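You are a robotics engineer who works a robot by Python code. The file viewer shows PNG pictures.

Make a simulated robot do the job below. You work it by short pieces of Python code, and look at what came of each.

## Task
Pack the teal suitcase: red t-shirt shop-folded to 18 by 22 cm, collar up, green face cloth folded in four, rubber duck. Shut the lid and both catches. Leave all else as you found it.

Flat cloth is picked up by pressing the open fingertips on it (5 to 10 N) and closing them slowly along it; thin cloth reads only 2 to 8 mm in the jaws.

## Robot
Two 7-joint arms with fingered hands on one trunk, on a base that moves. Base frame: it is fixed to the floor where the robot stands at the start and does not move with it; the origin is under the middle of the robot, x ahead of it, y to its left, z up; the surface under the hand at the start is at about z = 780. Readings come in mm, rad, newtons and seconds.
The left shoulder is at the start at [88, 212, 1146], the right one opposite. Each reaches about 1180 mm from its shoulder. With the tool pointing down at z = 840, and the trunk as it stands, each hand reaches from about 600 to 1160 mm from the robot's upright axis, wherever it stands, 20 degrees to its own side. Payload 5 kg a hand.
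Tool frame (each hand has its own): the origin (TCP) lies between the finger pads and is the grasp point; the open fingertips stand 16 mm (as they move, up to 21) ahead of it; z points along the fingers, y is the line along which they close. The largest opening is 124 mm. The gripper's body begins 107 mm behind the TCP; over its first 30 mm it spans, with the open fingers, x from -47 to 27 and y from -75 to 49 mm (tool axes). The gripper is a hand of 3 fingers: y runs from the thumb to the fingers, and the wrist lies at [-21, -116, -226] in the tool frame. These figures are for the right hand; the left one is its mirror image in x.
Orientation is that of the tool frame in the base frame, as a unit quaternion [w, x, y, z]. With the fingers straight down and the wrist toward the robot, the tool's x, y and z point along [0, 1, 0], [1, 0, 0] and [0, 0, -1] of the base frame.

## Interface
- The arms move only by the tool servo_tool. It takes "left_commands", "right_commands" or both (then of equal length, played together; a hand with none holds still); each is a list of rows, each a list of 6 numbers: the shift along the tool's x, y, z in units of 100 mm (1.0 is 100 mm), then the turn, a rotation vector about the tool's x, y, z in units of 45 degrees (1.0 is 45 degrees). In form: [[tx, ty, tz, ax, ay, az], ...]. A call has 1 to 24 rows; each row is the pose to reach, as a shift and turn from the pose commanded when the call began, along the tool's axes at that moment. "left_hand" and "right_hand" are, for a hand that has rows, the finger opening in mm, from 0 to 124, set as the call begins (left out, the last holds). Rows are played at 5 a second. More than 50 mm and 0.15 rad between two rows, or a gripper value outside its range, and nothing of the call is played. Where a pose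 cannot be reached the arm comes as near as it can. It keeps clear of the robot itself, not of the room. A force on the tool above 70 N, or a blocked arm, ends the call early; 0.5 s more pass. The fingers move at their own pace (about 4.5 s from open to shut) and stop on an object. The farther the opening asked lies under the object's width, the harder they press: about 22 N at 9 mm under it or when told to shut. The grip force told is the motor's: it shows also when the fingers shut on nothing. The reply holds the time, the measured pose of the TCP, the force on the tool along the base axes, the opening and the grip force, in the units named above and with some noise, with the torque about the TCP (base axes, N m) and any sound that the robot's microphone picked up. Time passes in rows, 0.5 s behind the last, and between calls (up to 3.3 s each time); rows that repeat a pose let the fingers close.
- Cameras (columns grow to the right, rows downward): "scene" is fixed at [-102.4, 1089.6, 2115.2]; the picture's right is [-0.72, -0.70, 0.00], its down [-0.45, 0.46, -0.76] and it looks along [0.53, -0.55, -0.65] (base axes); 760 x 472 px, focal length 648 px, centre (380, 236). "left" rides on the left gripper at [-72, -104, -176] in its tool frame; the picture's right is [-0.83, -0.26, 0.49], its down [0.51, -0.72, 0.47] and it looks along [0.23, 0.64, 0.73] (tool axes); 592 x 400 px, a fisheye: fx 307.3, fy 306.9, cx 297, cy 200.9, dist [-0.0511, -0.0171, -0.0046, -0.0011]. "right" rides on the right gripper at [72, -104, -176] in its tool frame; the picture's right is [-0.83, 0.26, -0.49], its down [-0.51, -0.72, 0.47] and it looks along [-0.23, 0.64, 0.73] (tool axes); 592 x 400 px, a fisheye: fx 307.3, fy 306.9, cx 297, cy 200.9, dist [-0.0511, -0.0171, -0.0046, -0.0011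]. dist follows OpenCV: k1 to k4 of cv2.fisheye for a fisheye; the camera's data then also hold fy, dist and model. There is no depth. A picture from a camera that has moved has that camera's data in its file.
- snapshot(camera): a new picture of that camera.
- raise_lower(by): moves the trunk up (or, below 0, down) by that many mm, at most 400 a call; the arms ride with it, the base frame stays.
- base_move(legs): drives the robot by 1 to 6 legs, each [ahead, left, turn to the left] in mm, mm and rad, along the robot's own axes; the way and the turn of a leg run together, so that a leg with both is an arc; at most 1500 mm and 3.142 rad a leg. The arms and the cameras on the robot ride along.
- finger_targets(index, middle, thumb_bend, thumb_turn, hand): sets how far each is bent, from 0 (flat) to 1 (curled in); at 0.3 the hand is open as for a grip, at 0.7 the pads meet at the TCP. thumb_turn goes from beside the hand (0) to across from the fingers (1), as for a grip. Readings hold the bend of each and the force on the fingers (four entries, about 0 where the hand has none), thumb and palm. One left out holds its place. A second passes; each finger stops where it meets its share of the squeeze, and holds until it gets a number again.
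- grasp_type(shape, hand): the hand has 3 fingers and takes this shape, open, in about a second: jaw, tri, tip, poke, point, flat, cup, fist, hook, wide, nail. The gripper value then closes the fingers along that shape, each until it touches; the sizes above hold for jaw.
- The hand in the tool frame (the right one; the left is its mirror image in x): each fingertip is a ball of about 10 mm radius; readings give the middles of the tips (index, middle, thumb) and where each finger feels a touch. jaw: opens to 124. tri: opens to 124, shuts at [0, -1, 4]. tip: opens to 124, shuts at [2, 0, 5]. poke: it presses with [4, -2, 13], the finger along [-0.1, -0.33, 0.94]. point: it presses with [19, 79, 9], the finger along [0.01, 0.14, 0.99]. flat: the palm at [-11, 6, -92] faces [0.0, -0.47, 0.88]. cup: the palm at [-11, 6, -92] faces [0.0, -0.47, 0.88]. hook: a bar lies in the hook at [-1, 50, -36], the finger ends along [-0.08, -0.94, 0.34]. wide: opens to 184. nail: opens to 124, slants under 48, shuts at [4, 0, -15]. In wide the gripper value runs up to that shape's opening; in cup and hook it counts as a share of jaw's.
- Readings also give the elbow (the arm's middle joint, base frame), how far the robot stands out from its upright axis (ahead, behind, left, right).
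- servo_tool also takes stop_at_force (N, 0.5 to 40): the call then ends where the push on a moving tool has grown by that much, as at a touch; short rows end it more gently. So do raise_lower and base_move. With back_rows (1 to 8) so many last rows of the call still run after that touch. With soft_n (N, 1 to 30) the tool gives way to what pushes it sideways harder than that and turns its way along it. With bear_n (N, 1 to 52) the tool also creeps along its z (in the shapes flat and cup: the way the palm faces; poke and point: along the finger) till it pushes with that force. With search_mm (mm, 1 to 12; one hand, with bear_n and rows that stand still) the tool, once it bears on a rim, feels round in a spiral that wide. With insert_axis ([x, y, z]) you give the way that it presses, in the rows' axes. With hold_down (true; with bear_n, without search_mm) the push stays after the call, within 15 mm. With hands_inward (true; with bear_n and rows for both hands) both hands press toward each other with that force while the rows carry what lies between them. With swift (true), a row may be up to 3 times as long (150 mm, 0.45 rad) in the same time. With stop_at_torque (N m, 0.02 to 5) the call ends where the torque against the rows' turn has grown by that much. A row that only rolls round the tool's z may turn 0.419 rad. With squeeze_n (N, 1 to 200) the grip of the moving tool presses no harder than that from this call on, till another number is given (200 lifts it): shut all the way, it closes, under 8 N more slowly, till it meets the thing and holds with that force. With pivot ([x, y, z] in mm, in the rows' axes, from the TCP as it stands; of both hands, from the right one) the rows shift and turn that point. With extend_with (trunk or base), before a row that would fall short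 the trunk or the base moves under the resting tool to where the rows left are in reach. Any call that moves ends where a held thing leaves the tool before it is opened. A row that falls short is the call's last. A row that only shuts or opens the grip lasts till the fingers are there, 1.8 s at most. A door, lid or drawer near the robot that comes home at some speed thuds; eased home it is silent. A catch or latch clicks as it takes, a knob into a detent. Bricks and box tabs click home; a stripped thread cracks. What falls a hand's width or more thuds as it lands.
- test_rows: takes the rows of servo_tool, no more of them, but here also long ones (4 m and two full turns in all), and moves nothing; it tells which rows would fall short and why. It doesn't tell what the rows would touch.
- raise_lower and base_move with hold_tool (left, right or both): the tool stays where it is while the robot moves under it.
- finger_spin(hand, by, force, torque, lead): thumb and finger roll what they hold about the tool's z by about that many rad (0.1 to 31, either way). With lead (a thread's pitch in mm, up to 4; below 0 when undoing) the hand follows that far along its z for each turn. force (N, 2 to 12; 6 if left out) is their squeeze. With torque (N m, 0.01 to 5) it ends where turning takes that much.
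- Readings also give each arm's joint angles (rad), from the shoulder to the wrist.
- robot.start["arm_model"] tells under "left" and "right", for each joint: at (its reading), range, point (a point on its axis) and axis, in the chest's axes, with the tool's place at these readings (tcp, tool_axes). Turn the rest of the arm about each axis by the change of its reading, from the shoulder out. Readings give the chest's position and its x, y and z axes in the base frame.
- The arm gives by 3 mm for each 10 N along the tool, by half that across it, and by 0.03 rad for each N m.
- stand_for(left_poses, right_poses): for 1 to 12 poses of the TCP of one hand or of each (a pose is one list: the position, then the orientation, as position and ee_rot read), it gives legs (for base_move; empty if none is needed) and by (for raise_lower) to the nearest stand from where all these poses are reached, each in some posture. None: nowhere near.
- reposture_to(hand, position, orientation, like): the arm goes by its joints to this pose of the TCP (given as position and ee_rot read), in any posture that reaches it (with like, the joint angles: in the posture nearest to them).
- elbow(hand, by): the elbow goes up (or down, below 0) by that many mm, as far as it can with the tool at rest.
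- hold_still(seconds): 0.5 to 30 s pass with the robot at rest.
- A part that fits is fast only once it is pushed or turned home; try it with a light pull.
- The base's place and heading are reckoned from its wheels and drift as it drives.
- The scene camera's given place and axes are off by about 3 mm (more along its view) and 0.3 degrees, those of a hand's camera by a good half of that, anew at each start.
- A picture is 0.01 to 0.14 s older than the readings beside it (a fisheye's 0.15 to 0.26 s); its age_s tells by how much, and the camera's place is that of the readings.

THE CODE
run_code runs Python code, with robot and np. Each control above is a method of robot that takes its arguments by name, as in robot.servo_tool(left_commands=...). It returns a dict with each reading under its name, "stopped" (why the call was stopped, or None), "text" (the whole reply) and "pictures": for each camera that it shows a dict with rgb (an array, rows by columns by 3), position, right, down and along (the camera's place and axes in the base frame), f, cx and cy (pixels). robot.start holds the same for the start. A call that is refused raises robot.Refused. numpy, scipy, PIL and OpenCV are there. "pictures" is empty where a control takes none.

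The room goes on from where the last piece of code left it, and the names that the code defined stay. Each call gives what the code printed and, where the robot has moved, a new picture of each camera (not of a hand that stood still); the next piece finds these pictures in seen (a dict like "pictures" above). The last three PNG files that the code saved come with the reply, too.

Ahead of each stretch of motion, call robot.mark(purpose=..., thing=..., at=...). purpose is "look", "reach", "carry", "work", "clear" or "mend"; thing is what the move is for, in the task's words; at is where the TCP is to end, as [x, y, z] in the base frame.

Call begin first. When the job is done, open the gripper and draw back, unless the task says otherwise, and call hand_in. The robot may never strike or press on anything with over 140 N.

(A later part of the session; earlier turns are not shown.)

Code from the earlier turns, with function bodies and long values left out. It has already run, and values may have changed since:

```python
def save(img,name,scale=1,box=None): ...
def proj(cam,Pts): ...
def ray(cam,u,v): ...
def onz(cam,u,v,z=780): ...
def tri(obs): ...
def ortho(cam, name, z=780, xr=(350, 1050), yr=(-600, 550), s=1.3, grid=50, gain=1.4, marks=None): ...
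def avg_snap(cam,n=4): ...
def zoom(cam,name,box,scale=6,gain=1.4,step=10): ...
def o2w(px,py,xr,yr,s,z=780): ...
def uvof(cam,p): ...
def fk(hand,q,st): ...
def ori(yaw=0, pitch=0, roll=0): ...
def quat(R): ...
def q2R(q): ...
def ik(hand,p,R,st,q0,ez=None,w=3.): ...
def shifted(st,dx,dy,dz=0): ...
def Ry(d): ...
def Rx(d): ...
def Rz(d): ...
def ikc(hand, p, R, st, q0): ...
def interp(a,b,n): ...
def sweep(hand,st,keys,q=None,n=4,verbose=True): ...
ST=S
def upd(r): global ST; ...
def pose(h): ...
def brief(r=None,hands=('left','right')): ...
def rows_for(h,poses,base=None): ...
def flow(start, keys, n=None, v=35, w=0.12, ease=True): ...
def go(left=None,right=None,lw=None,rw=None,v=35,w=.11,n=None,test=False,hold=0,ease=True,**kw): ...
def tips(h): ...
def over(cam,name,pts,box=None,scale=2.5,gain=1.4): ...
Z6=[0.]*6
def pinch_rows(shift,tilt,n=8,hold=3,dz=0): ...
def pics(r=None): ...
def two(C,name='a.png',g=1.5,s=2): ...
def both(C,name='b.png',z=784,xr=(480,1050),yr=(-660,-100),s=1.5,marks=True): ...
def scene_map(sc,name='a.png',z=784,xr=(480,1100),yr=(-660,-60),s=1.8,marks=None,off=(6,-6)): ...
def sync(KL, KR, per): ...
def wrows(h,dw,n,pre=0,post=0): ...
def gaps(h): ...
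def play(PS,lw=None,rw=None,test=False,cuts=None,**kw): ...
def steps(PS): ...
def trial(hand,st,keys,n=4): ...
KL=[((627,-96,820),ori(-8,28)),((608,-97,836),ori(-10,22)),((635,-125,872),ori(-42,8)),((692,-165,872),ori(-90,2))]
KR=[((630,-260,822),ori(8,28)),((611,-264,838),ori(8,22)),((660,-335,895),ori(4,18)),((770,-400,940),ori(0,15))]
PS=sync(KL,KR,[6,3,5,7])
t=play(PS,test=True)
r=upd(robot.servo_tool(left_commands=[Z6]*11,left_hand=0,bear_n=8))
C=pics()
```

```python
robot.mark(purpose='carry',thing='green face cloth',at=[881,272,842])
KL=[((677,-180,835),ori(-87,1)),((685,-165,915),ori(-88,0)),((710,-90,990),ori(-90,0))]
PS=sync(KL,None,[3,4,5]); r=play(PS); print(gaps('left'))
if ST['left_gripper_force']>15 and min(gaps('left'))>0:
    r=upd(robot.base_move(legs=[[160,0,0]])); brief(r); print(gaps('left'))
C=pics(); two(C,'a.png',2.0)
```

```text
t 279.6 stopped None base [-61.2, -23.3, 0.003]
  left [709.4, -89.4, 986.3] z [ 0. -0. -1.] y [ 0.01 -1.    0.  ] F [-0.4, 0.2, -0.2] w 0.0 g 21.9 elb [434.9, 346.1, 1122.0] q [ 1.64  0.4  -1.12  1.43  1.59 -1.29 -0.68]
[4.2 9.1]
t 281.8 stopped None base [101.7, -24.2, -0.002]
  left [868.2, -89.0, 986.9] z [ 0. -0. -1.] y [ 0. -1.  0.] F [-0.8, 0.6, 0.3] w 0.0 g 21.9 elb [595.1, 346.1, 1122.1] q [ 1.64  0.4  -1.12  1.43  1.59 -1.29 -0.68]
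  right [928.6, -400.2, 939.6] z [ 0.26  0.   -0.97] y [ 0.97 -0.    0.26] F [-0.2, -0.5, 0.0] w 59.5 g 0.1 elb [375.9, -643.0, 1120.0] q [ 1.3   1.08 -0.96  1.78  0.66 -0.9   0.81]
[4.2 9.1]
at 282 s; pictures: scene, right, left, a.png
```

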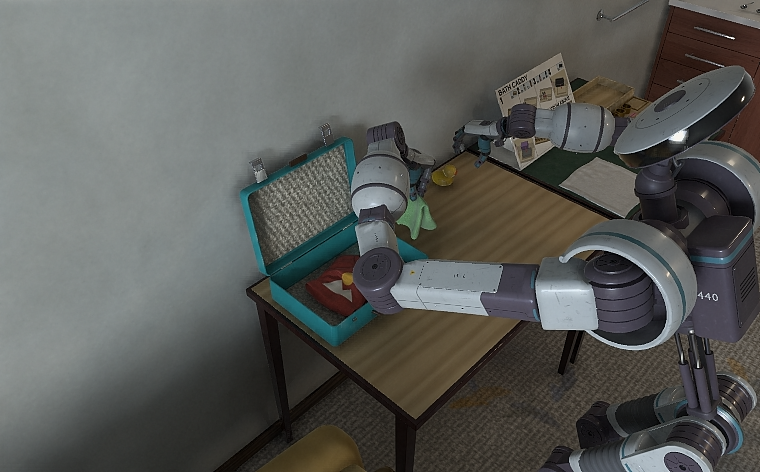

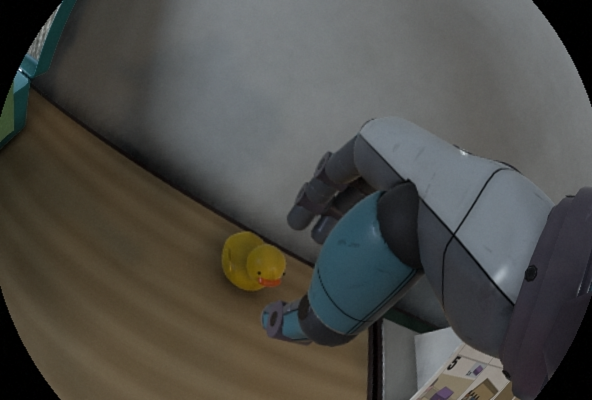

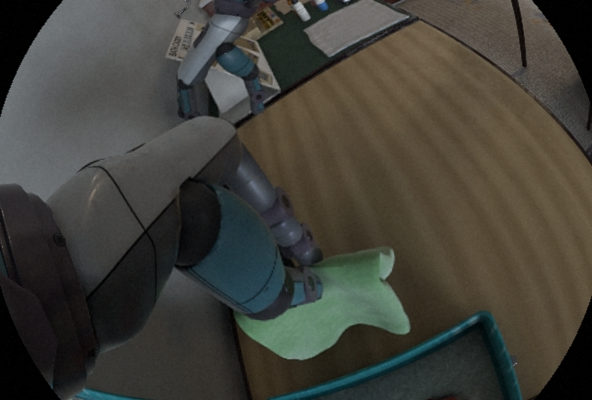

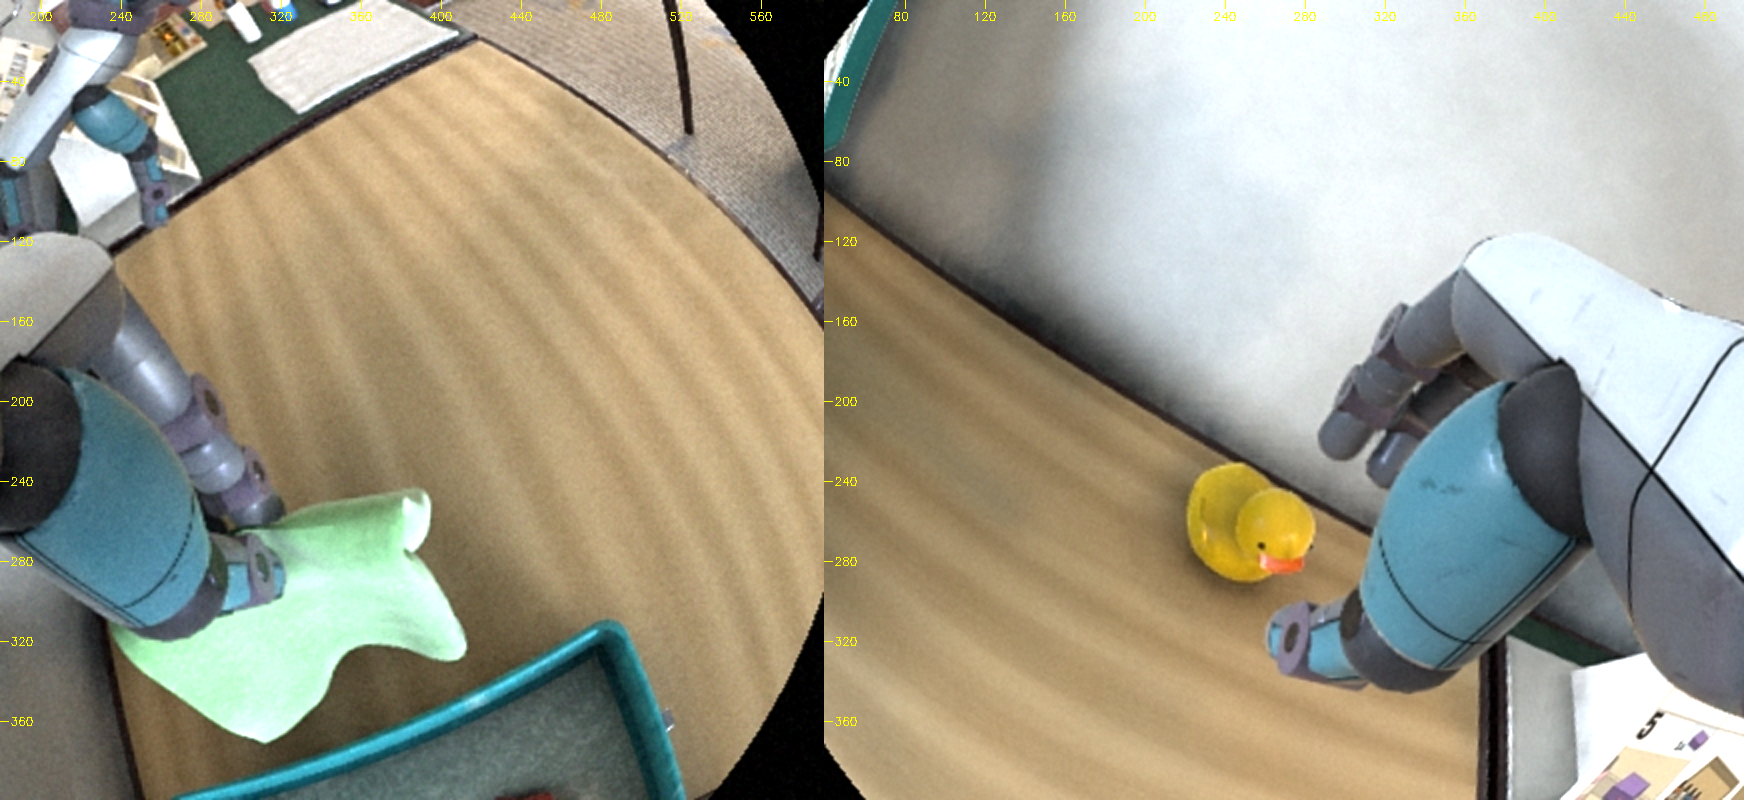

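```python
sc=avg_snap('scene',3); CL=avg_snap('left',2)
zoom(sc,'a.png',(385,170,455,250),12,1.3,10)
zoom(CL,'b.png',(225,230,430,380),5,1.2,20)
print(CL['position'])
```

```text
[ 796.7   15.4 1162.8]
at 284 s; pictures: a.png, b.png
```

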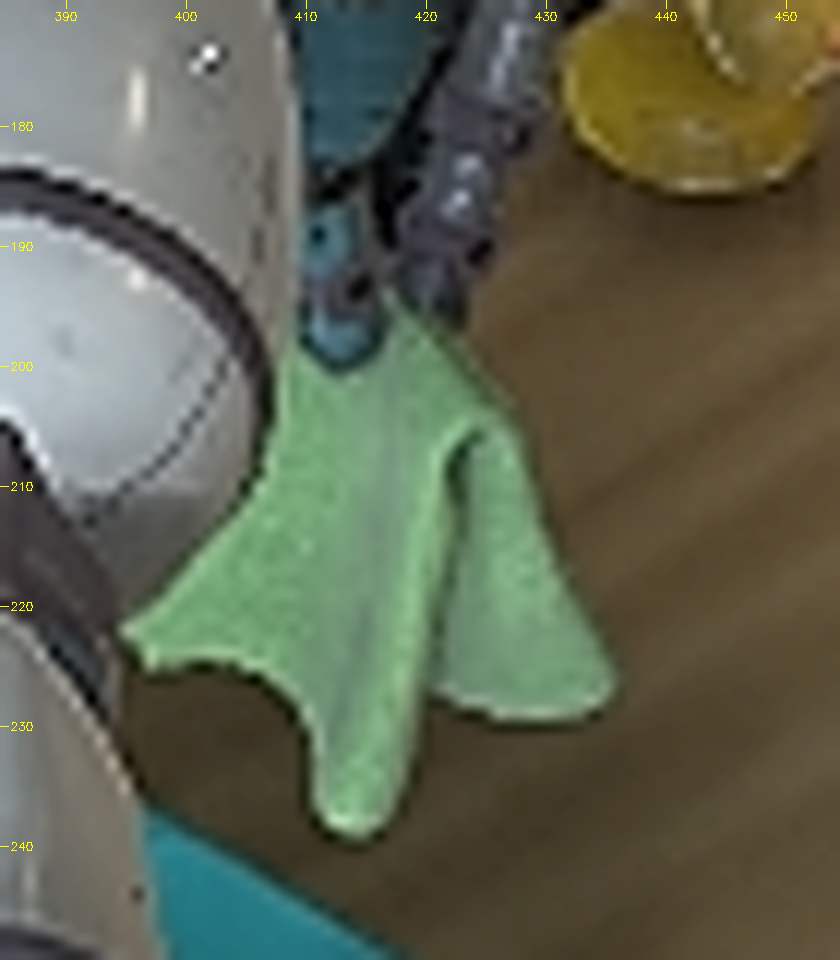

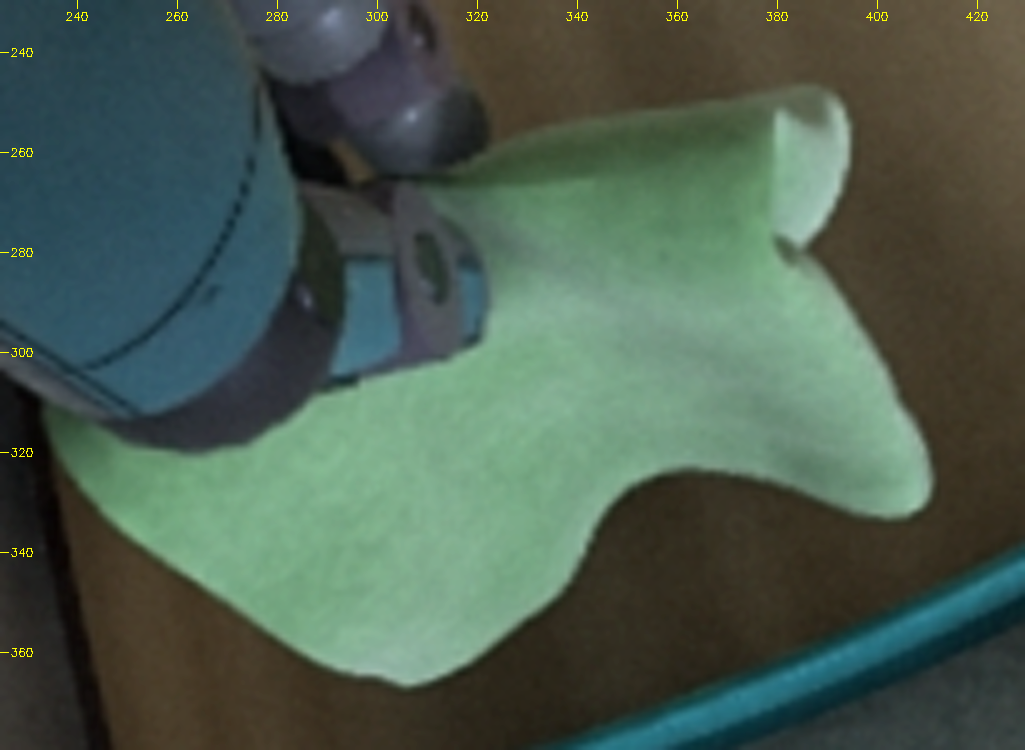

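```python
robot.mark(purpose='carry',thing='green face cloth',at=[880,270,843])
keys=[((876,-78,935),-12,4),((880,-30,914),-25,3),((880,20,905),-32,3),((880,60,888),-35,2),((880,100,872),-35,2),((880,160,870),-33,3),((880,218,862),-28,3),((880,268,843),-20,4)]
KL=[(k,Rx(a)@ori(-90)) for k,a,n in keys]
PS=sync(KL,None,[n for k,a,n in keys]); steps(PS); t=play(PS,test=True)
if t.startswith('every'):
    r=play(PS); print(gaps('left'))
    CL=avg_snap('left',2); zoom(CL,'a.png',(225,100,500,380),3,2.0,20)
    ortho(CL,'c.png',z=830,xr=(740,1040),yr=(20,380),s=2.4,gain=2.0,marks=list(tips('left')))
```

```text
left 24 max step 22 mm 0.076 rad
24 every row is in reach
left fingertips at the last pose, as now bent (base frame): [[871.0, 264.0, 838.0], [895.0, 262.0, 839.0], [880.0, 284.0, 832.0]]
t 288.9 stopped None base [101.7, -24.2, -0.002]
  left [880.4, 267.3, 843.2] z [ 0.   -0.34 -0.94] y [ 0.   -0.94  0.34] F [0.2, -1.0, 0.3] w 0.0 g 22.2 elb [460.9, 491.0, 1042.9] q [ 1.29  0.74 -0.78  1.1   2.   -1.43 -1.5 ]
[4.4 8.6]
at 289 s; pictures: scene, left, a.png, c.png
```

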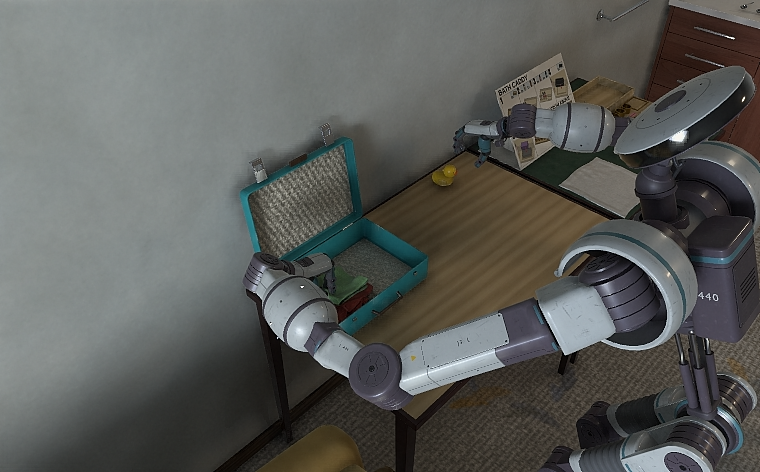

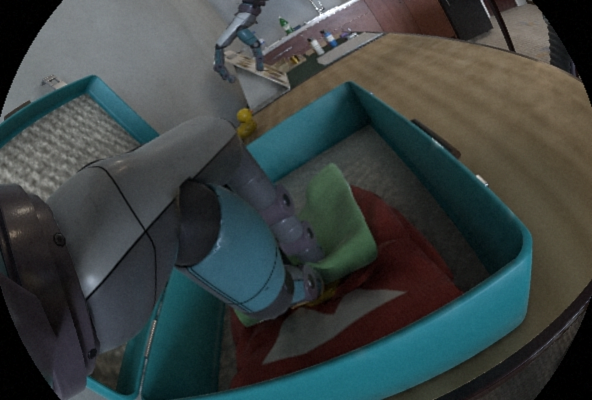

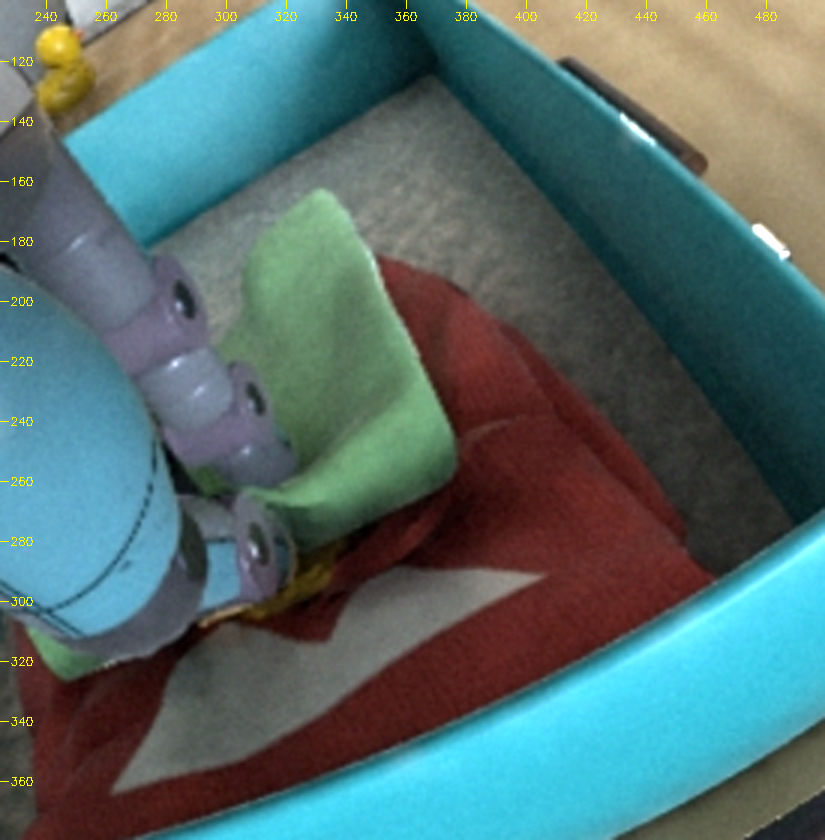

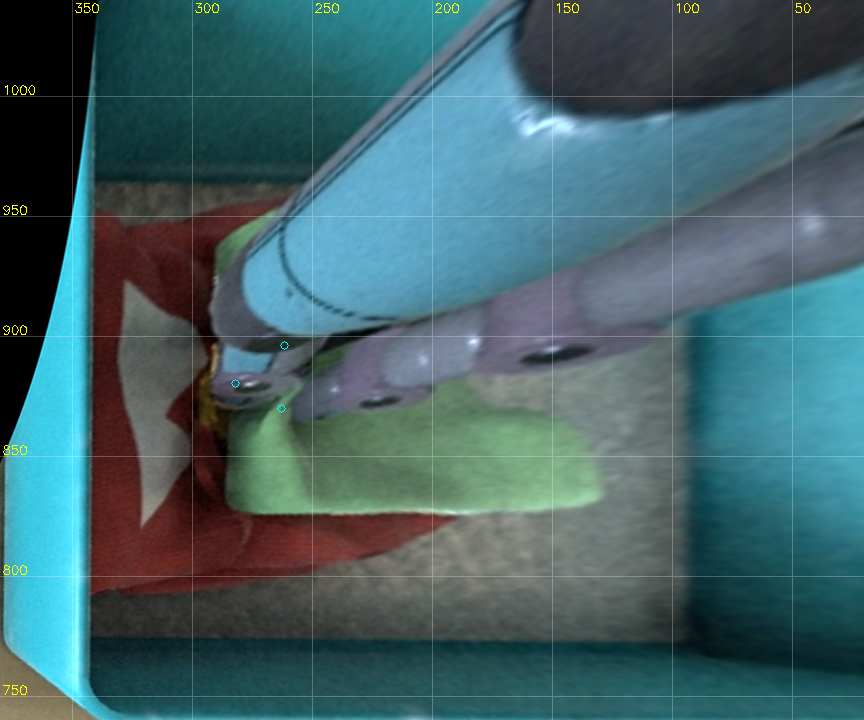

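```python
sc=avg_snap('scene',4)
zoom(sc,'a.png',(310,225,430,340),8,2.0,10)
scene_map(sc,'b.png',z=795,xr=(720,1060),yr=(-40,400),s=2.2)
ortho(CL,'c.png',z=803,xr=(740,1040),yr=(20,380),s=2.4,gain=2.2,marks=list(tips('left')))
```

```text
at 289 s; pictures: a.png, b.png, c.png
```

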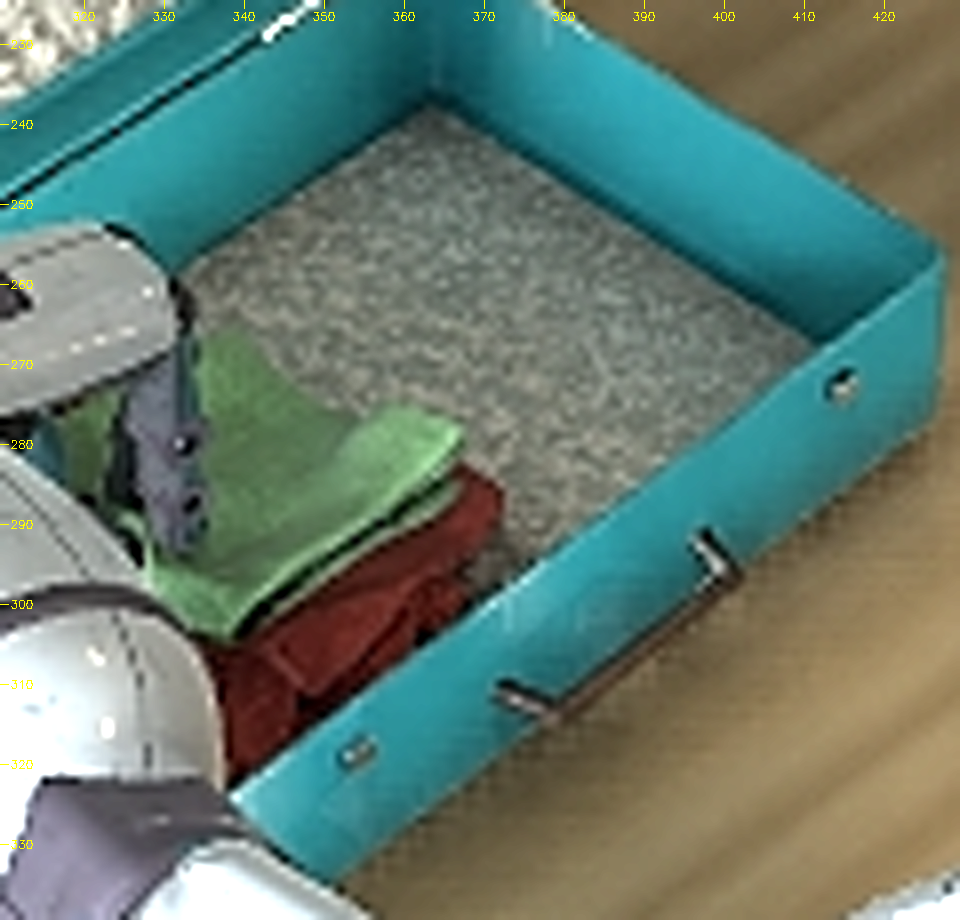

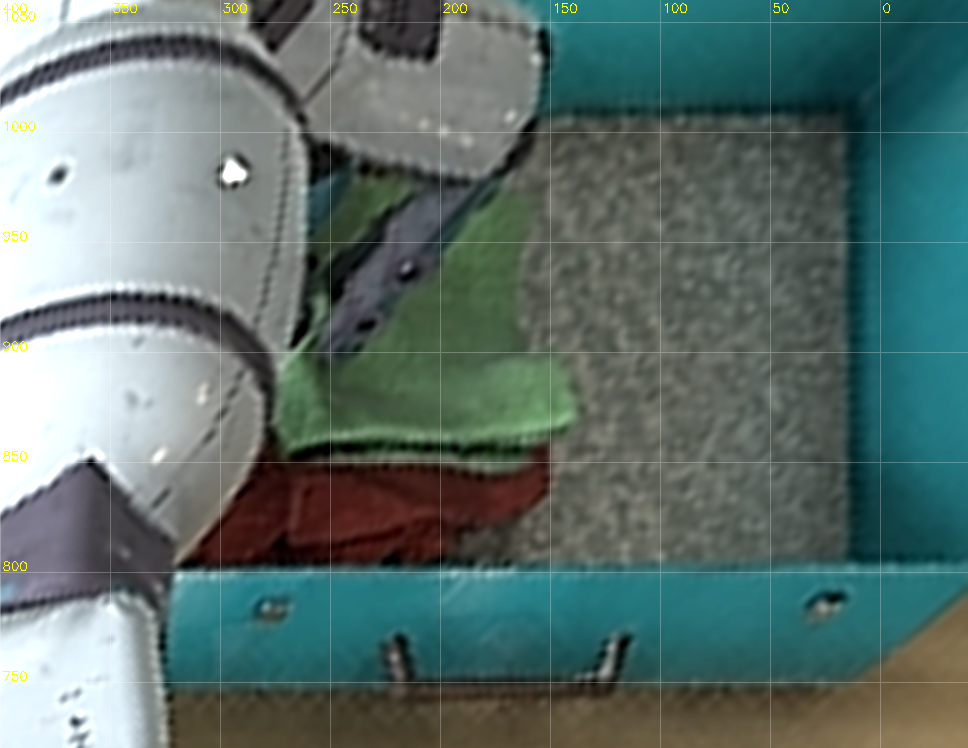

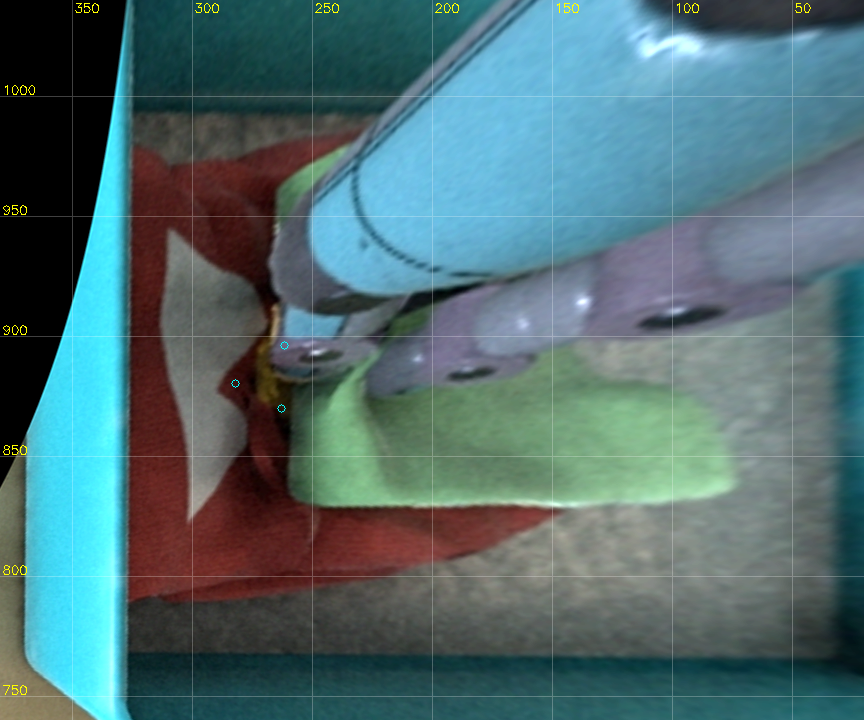

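```python
robot.mark(purpose='mend',thing='green face cloth',at=[928,107,816])
keys=[((880,250,885),-20,3),((882,205,935),-12,3),((900,110,985),-5,4),((922,-25,988),-5,5),((928,-85,945),-12,4),((928,-38,914),-25,3),((928,15,903),-33,3),((928,50,880),-35,2),((928,80,846),-34,3),((928,99,823),-30,2),((928,107,816),-28,2)]
KL=[(k,Rx(a)@ori(-90)) for k,a,n in keys]
PS=sync(KL,None,[n for k,a,n in keys]); steps(PS); t=play(PS,test=True)
if t.startswith('every'):
    r=play(PS,cuts=[0,19,34]); print(gaps('left'))
    CL=avg_snap('left',2); zoom(CL,'a.png',(225,100,500,400),3,2.0,20)
    ortho(CL,'c.png',z=795,xr=(740,1040),yr=(-40,320),s=2.4,gain=2.0,marks=list(tips('left')))
```

```text
left 34 max step 30 mm 0.076 rad
34 every row is in reach
left fingertips at the last pose, as now bent (base frame): [[918.0, 102.0, 812.0], [944.0, 102.0, 812.0], [928.0, 121.0, 803.0]]
t 296.7 stopped None base [101.7, -24.2, -0.002]
  left [928.2, 107.1, 815.5] z [ 0.   -0.47 -0.88] y [-0.   -0.88  0.47] F [-0.3, -0.7, 1.5] w 0.0 g 21.8 elb [514.0, 384.9, 1002.9] q [ 1.29  0.48 -0.74  0.95  1.95 -1.35 -1.52]
[4.6 8.1]
at 297 s; pictures: scene, left, a.png, c.png
```

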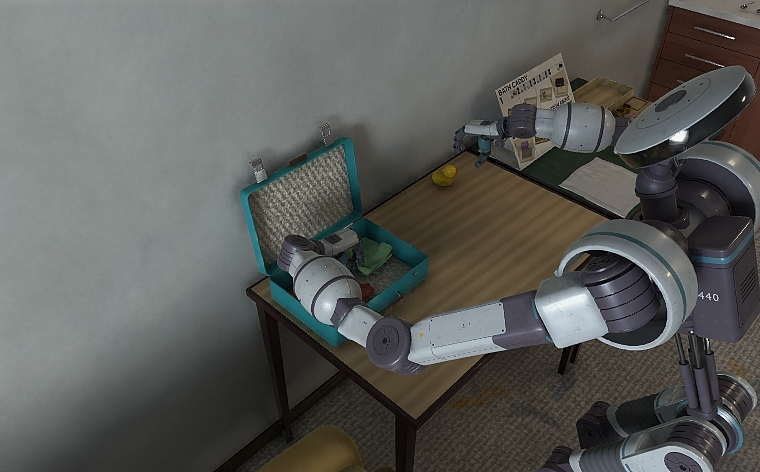

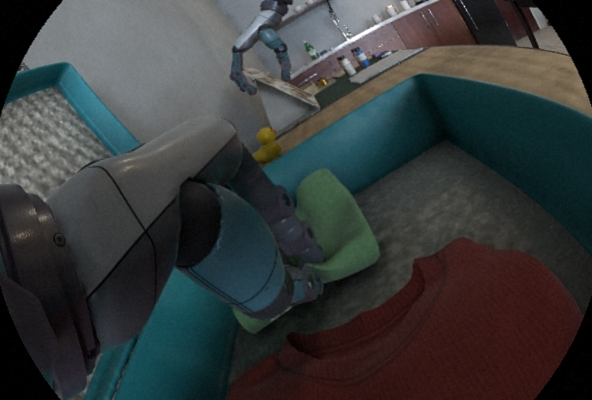

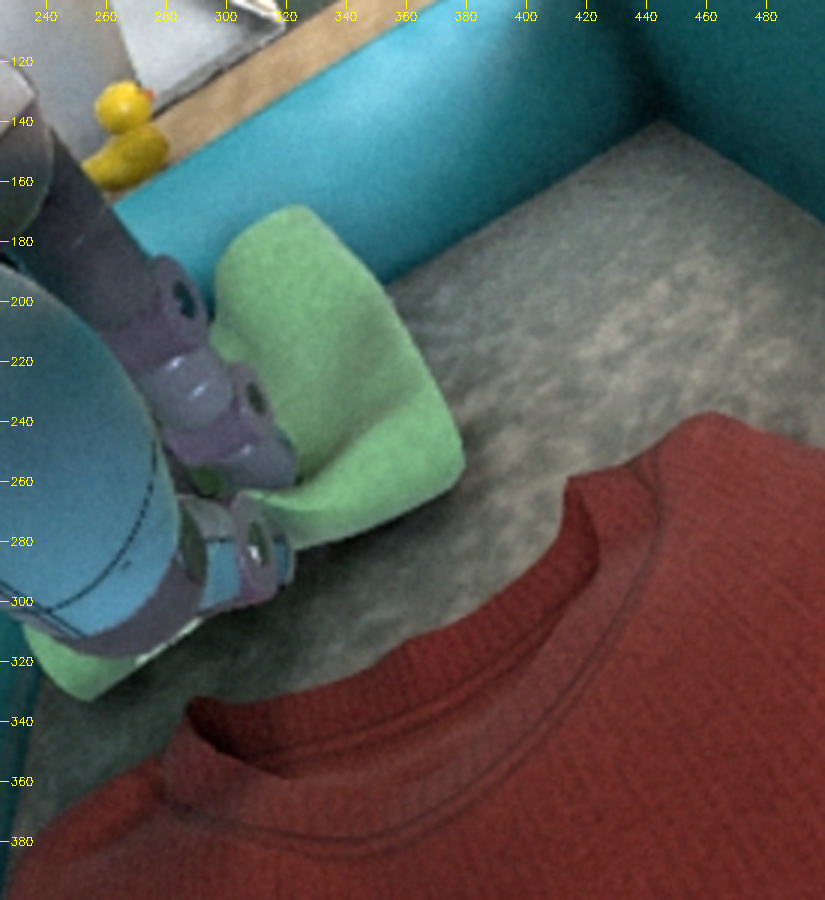

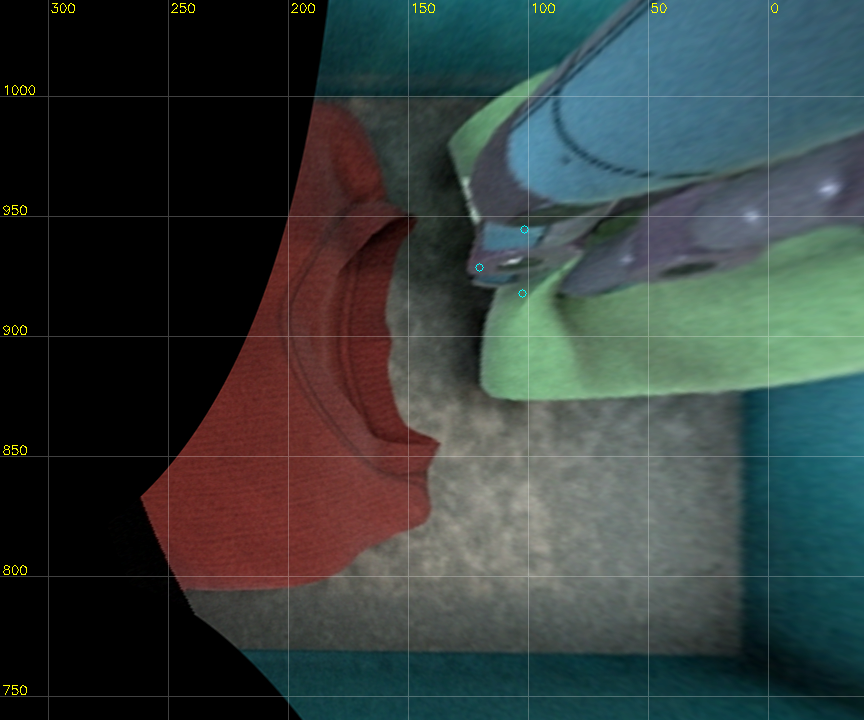

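```python
sc=avg_snap('scene',4)
zoom(sc,'a.png',(335,215,425,305),10,2.0,10)
print(tri([(CL,322,168),(sc,389.5,244.5)]))
```

```text
(array([889.4,  20.7, 841.8]), array([4.8, 4.8]))
at 297 s; pictures: a.png
```

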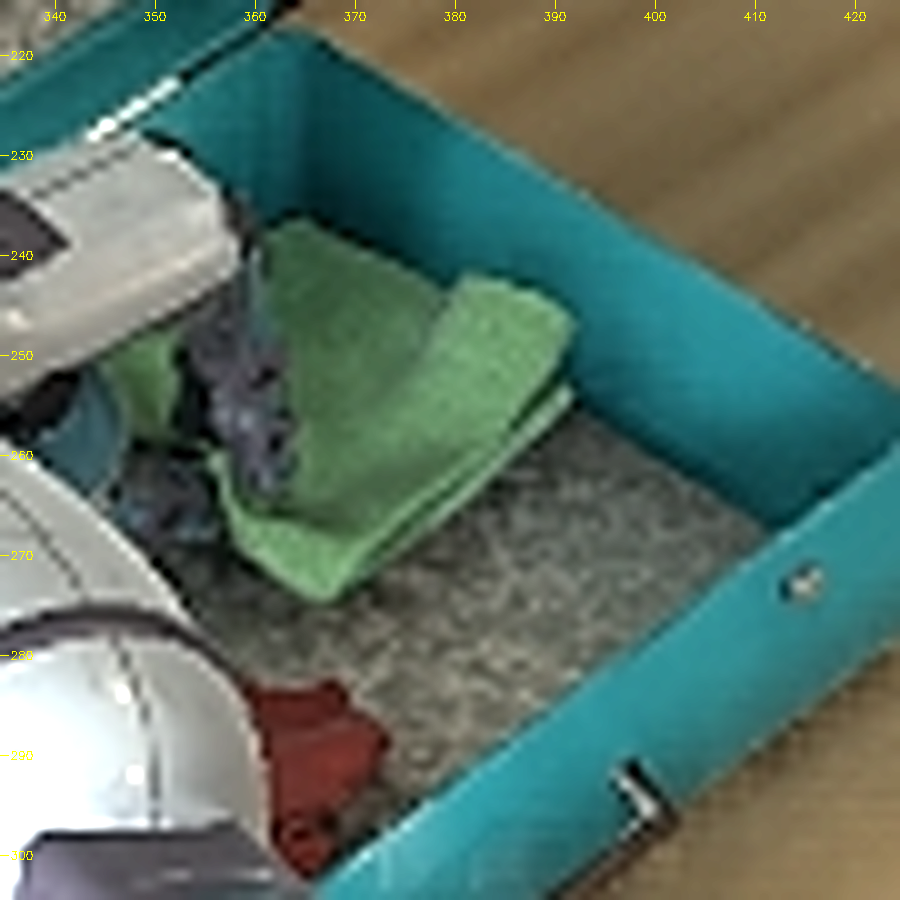

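```python
CR=avg_snap('right',3)
zoom(CR,'a.png',(205,215,305,305),8,1.8,10)
zoom(sc,'b.png',(235,115,365,205),8,1.5,10)
print('head',tri([(CR,265.5,263.5),(sc,449.5,170.5)]),tri([(CR,265.5,263.5),(CL,266,135.5)]),CR['position'])
ortho(CR,'c.png',z=800,xr=(980,1120),yr=(-480,-330),s=5,gain=1.8,grid=20)
```

```text
head (array([1014.5, -413.9,  835.1]), array([4.1, 4.1])) (array([1001.3, -410.9,  839.5]), array([2.7, 2.7])) [ 783.  -328.1 1082.6]
at 297 s; pictures: a.png, b.png, c.png
```

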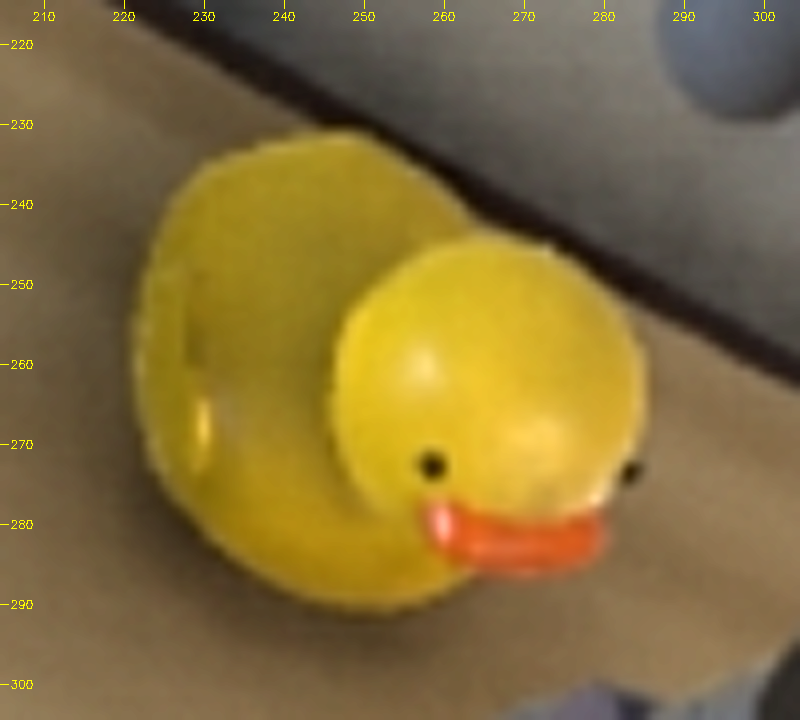

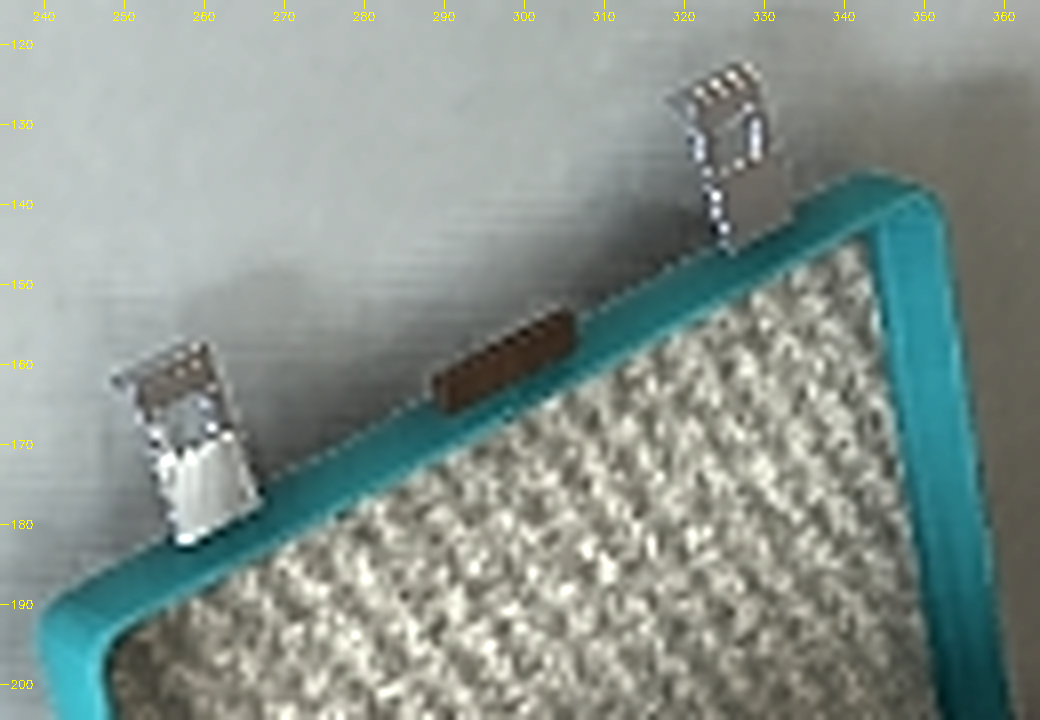

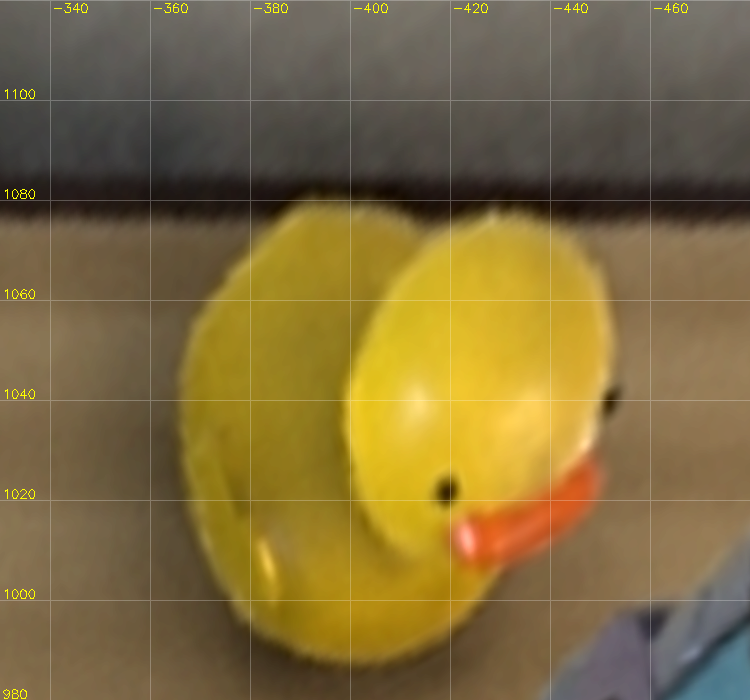

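```python
robot.mark(purpose='clear',thing='green face cloth',at=[900,260,1110])
KL=[((928,114,823),Rx(-18)@ori(-90)),((927,130,850),Rx(-10)@ori(-88)),((915,175,940),ori(-66,4)),((900,260,1110),ori(-15,22))]
pr,Rr=pose('right')
KR=[((950,-400,936),ori(-12,12)),((965,-400,932),ori(-20,10)),((990,-398,922),ori(-36,6)),((1018,-396,900),ori(-55,2))]
PS=sync(KL,KR,[7,3,4,9]); steps(PS); t=play(PS,test=True)
print(trial('right',ST,[KR[-1],((1028,-400,806),ori(-55,2)),((950,-200,950),ori(-55)),((825,85,950),ori(-55)),((825,85,812),ori(-55))]))
if t.startswith('every'):
    r=play(PS,lw=40,rw=88)
    CR1=avg_snap('right',2); CL=avg_snap('left',3); sc=avg_snap('scene',3)
    zoom(sc,'a.png',(260,205,440,355),6,1.8,10)
```

```text
left 23 max step 29 mm 0.104 rad
right 23 max step 7 mm 0.072 rad
23 every row is in reach
left fingertips at the last pose, as now bent (base frame): [[902.0, 249.0, 1106.0], [910.0, 274.0, 1107.0], [887.0, 264.0, 1100.0]]
right fingertips at the last pose, as now bent (base frame): [[1047.0, -424.0, 897.0], [1028.0, -437.0, 897.0], [994.0, -362.0, 897.0]]
0/0.40j6 0/0.55j6 0/0.24j6 0/0.29j6 0/0.41j6
t 302.2 stopped None base [101.8, -24.2, -0.002]
  left [900.4, 260.4, 1110.0] z [ 0.36 -0.09 -0.93] y [ 0.9  -0.24  0.37] F [-0.2, 0.5, 0.3] w 39.1 g 0.2 elb [391.1, 586.1, 1128.0] q [ 1.35  1.03 -0.72  1.96  0.88 -1.01  0.53]
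  right [1017.9, -395.7, 901.1] z [ 0.02 -0.03 -1.  ] y [ 0.58 -0.82  0.03] F [0.1, -0.4, -0.6] w 83.0 g 0.0 elb [528.1, -488.9, 1075.7] q [ 1.46  0.62 -0.93  1.29  0.39 -1.61  1.39]
at 302 s; pictures: scene, right, left, a.png
```

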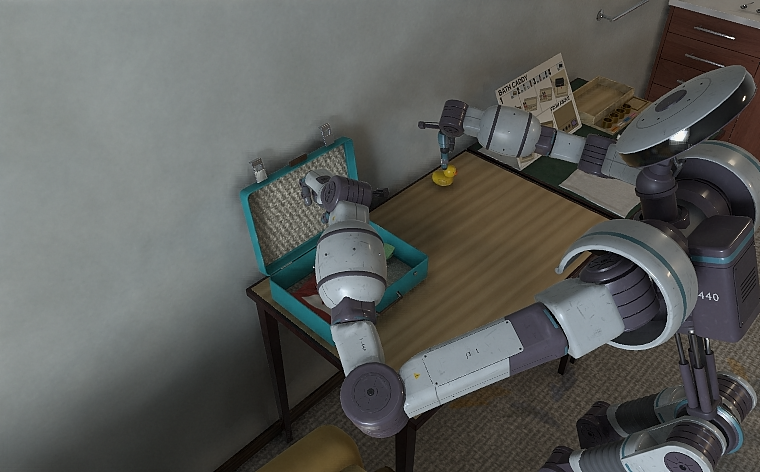

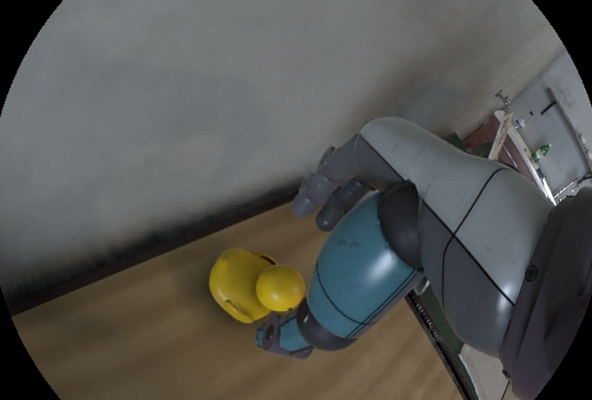

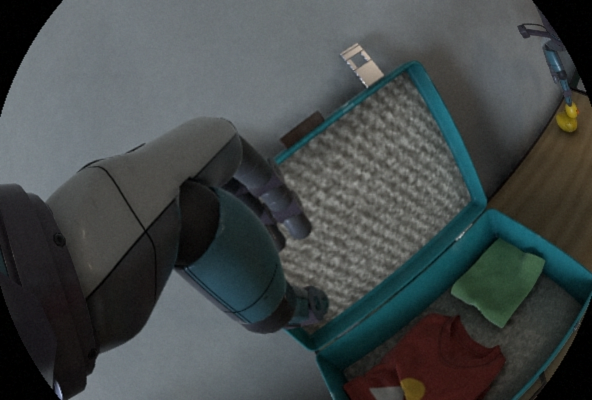

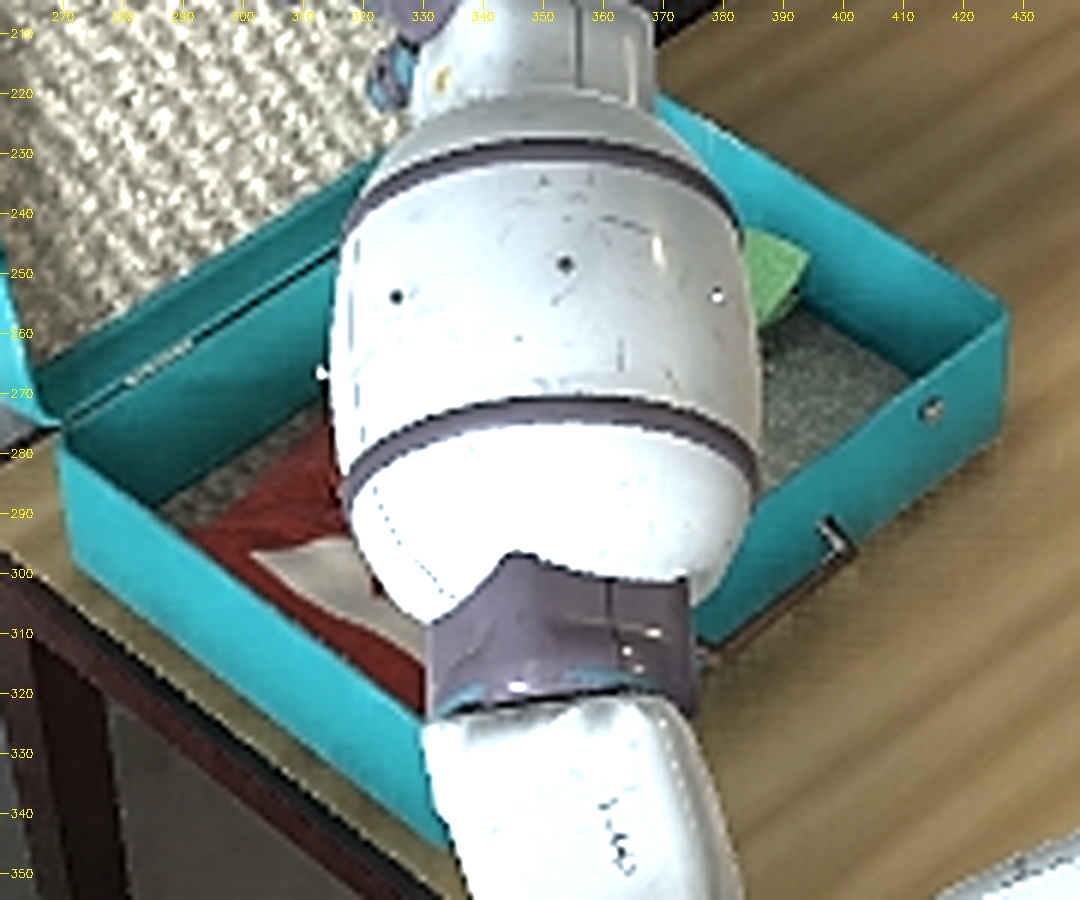

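```python
ortho(CL,'a.png',z=800,xr=(740,1040),yr=(-30,380),s=2.6,gain=2.2)
ortho(CR1,'b.png',z=803,xr=(950,1110),yr=(-480,-330),s=5,gain=1.8,grid=20,marks=list(tips('right')))
print('head',tri([(CR,265.5,263.5),(CR1,280.5,288)]),CR1['position'])
zoom(CL,'c.png',(435,215,565,345),7,2.2,10)
CL_lid0=CL
```

```text
head (array([1007.9, -412.8,  836.6]), array([0.5, 0.5])) [1012.7 -264.3 1073.7]
at 302 s; pictures: a.png, b.png, c.png
```

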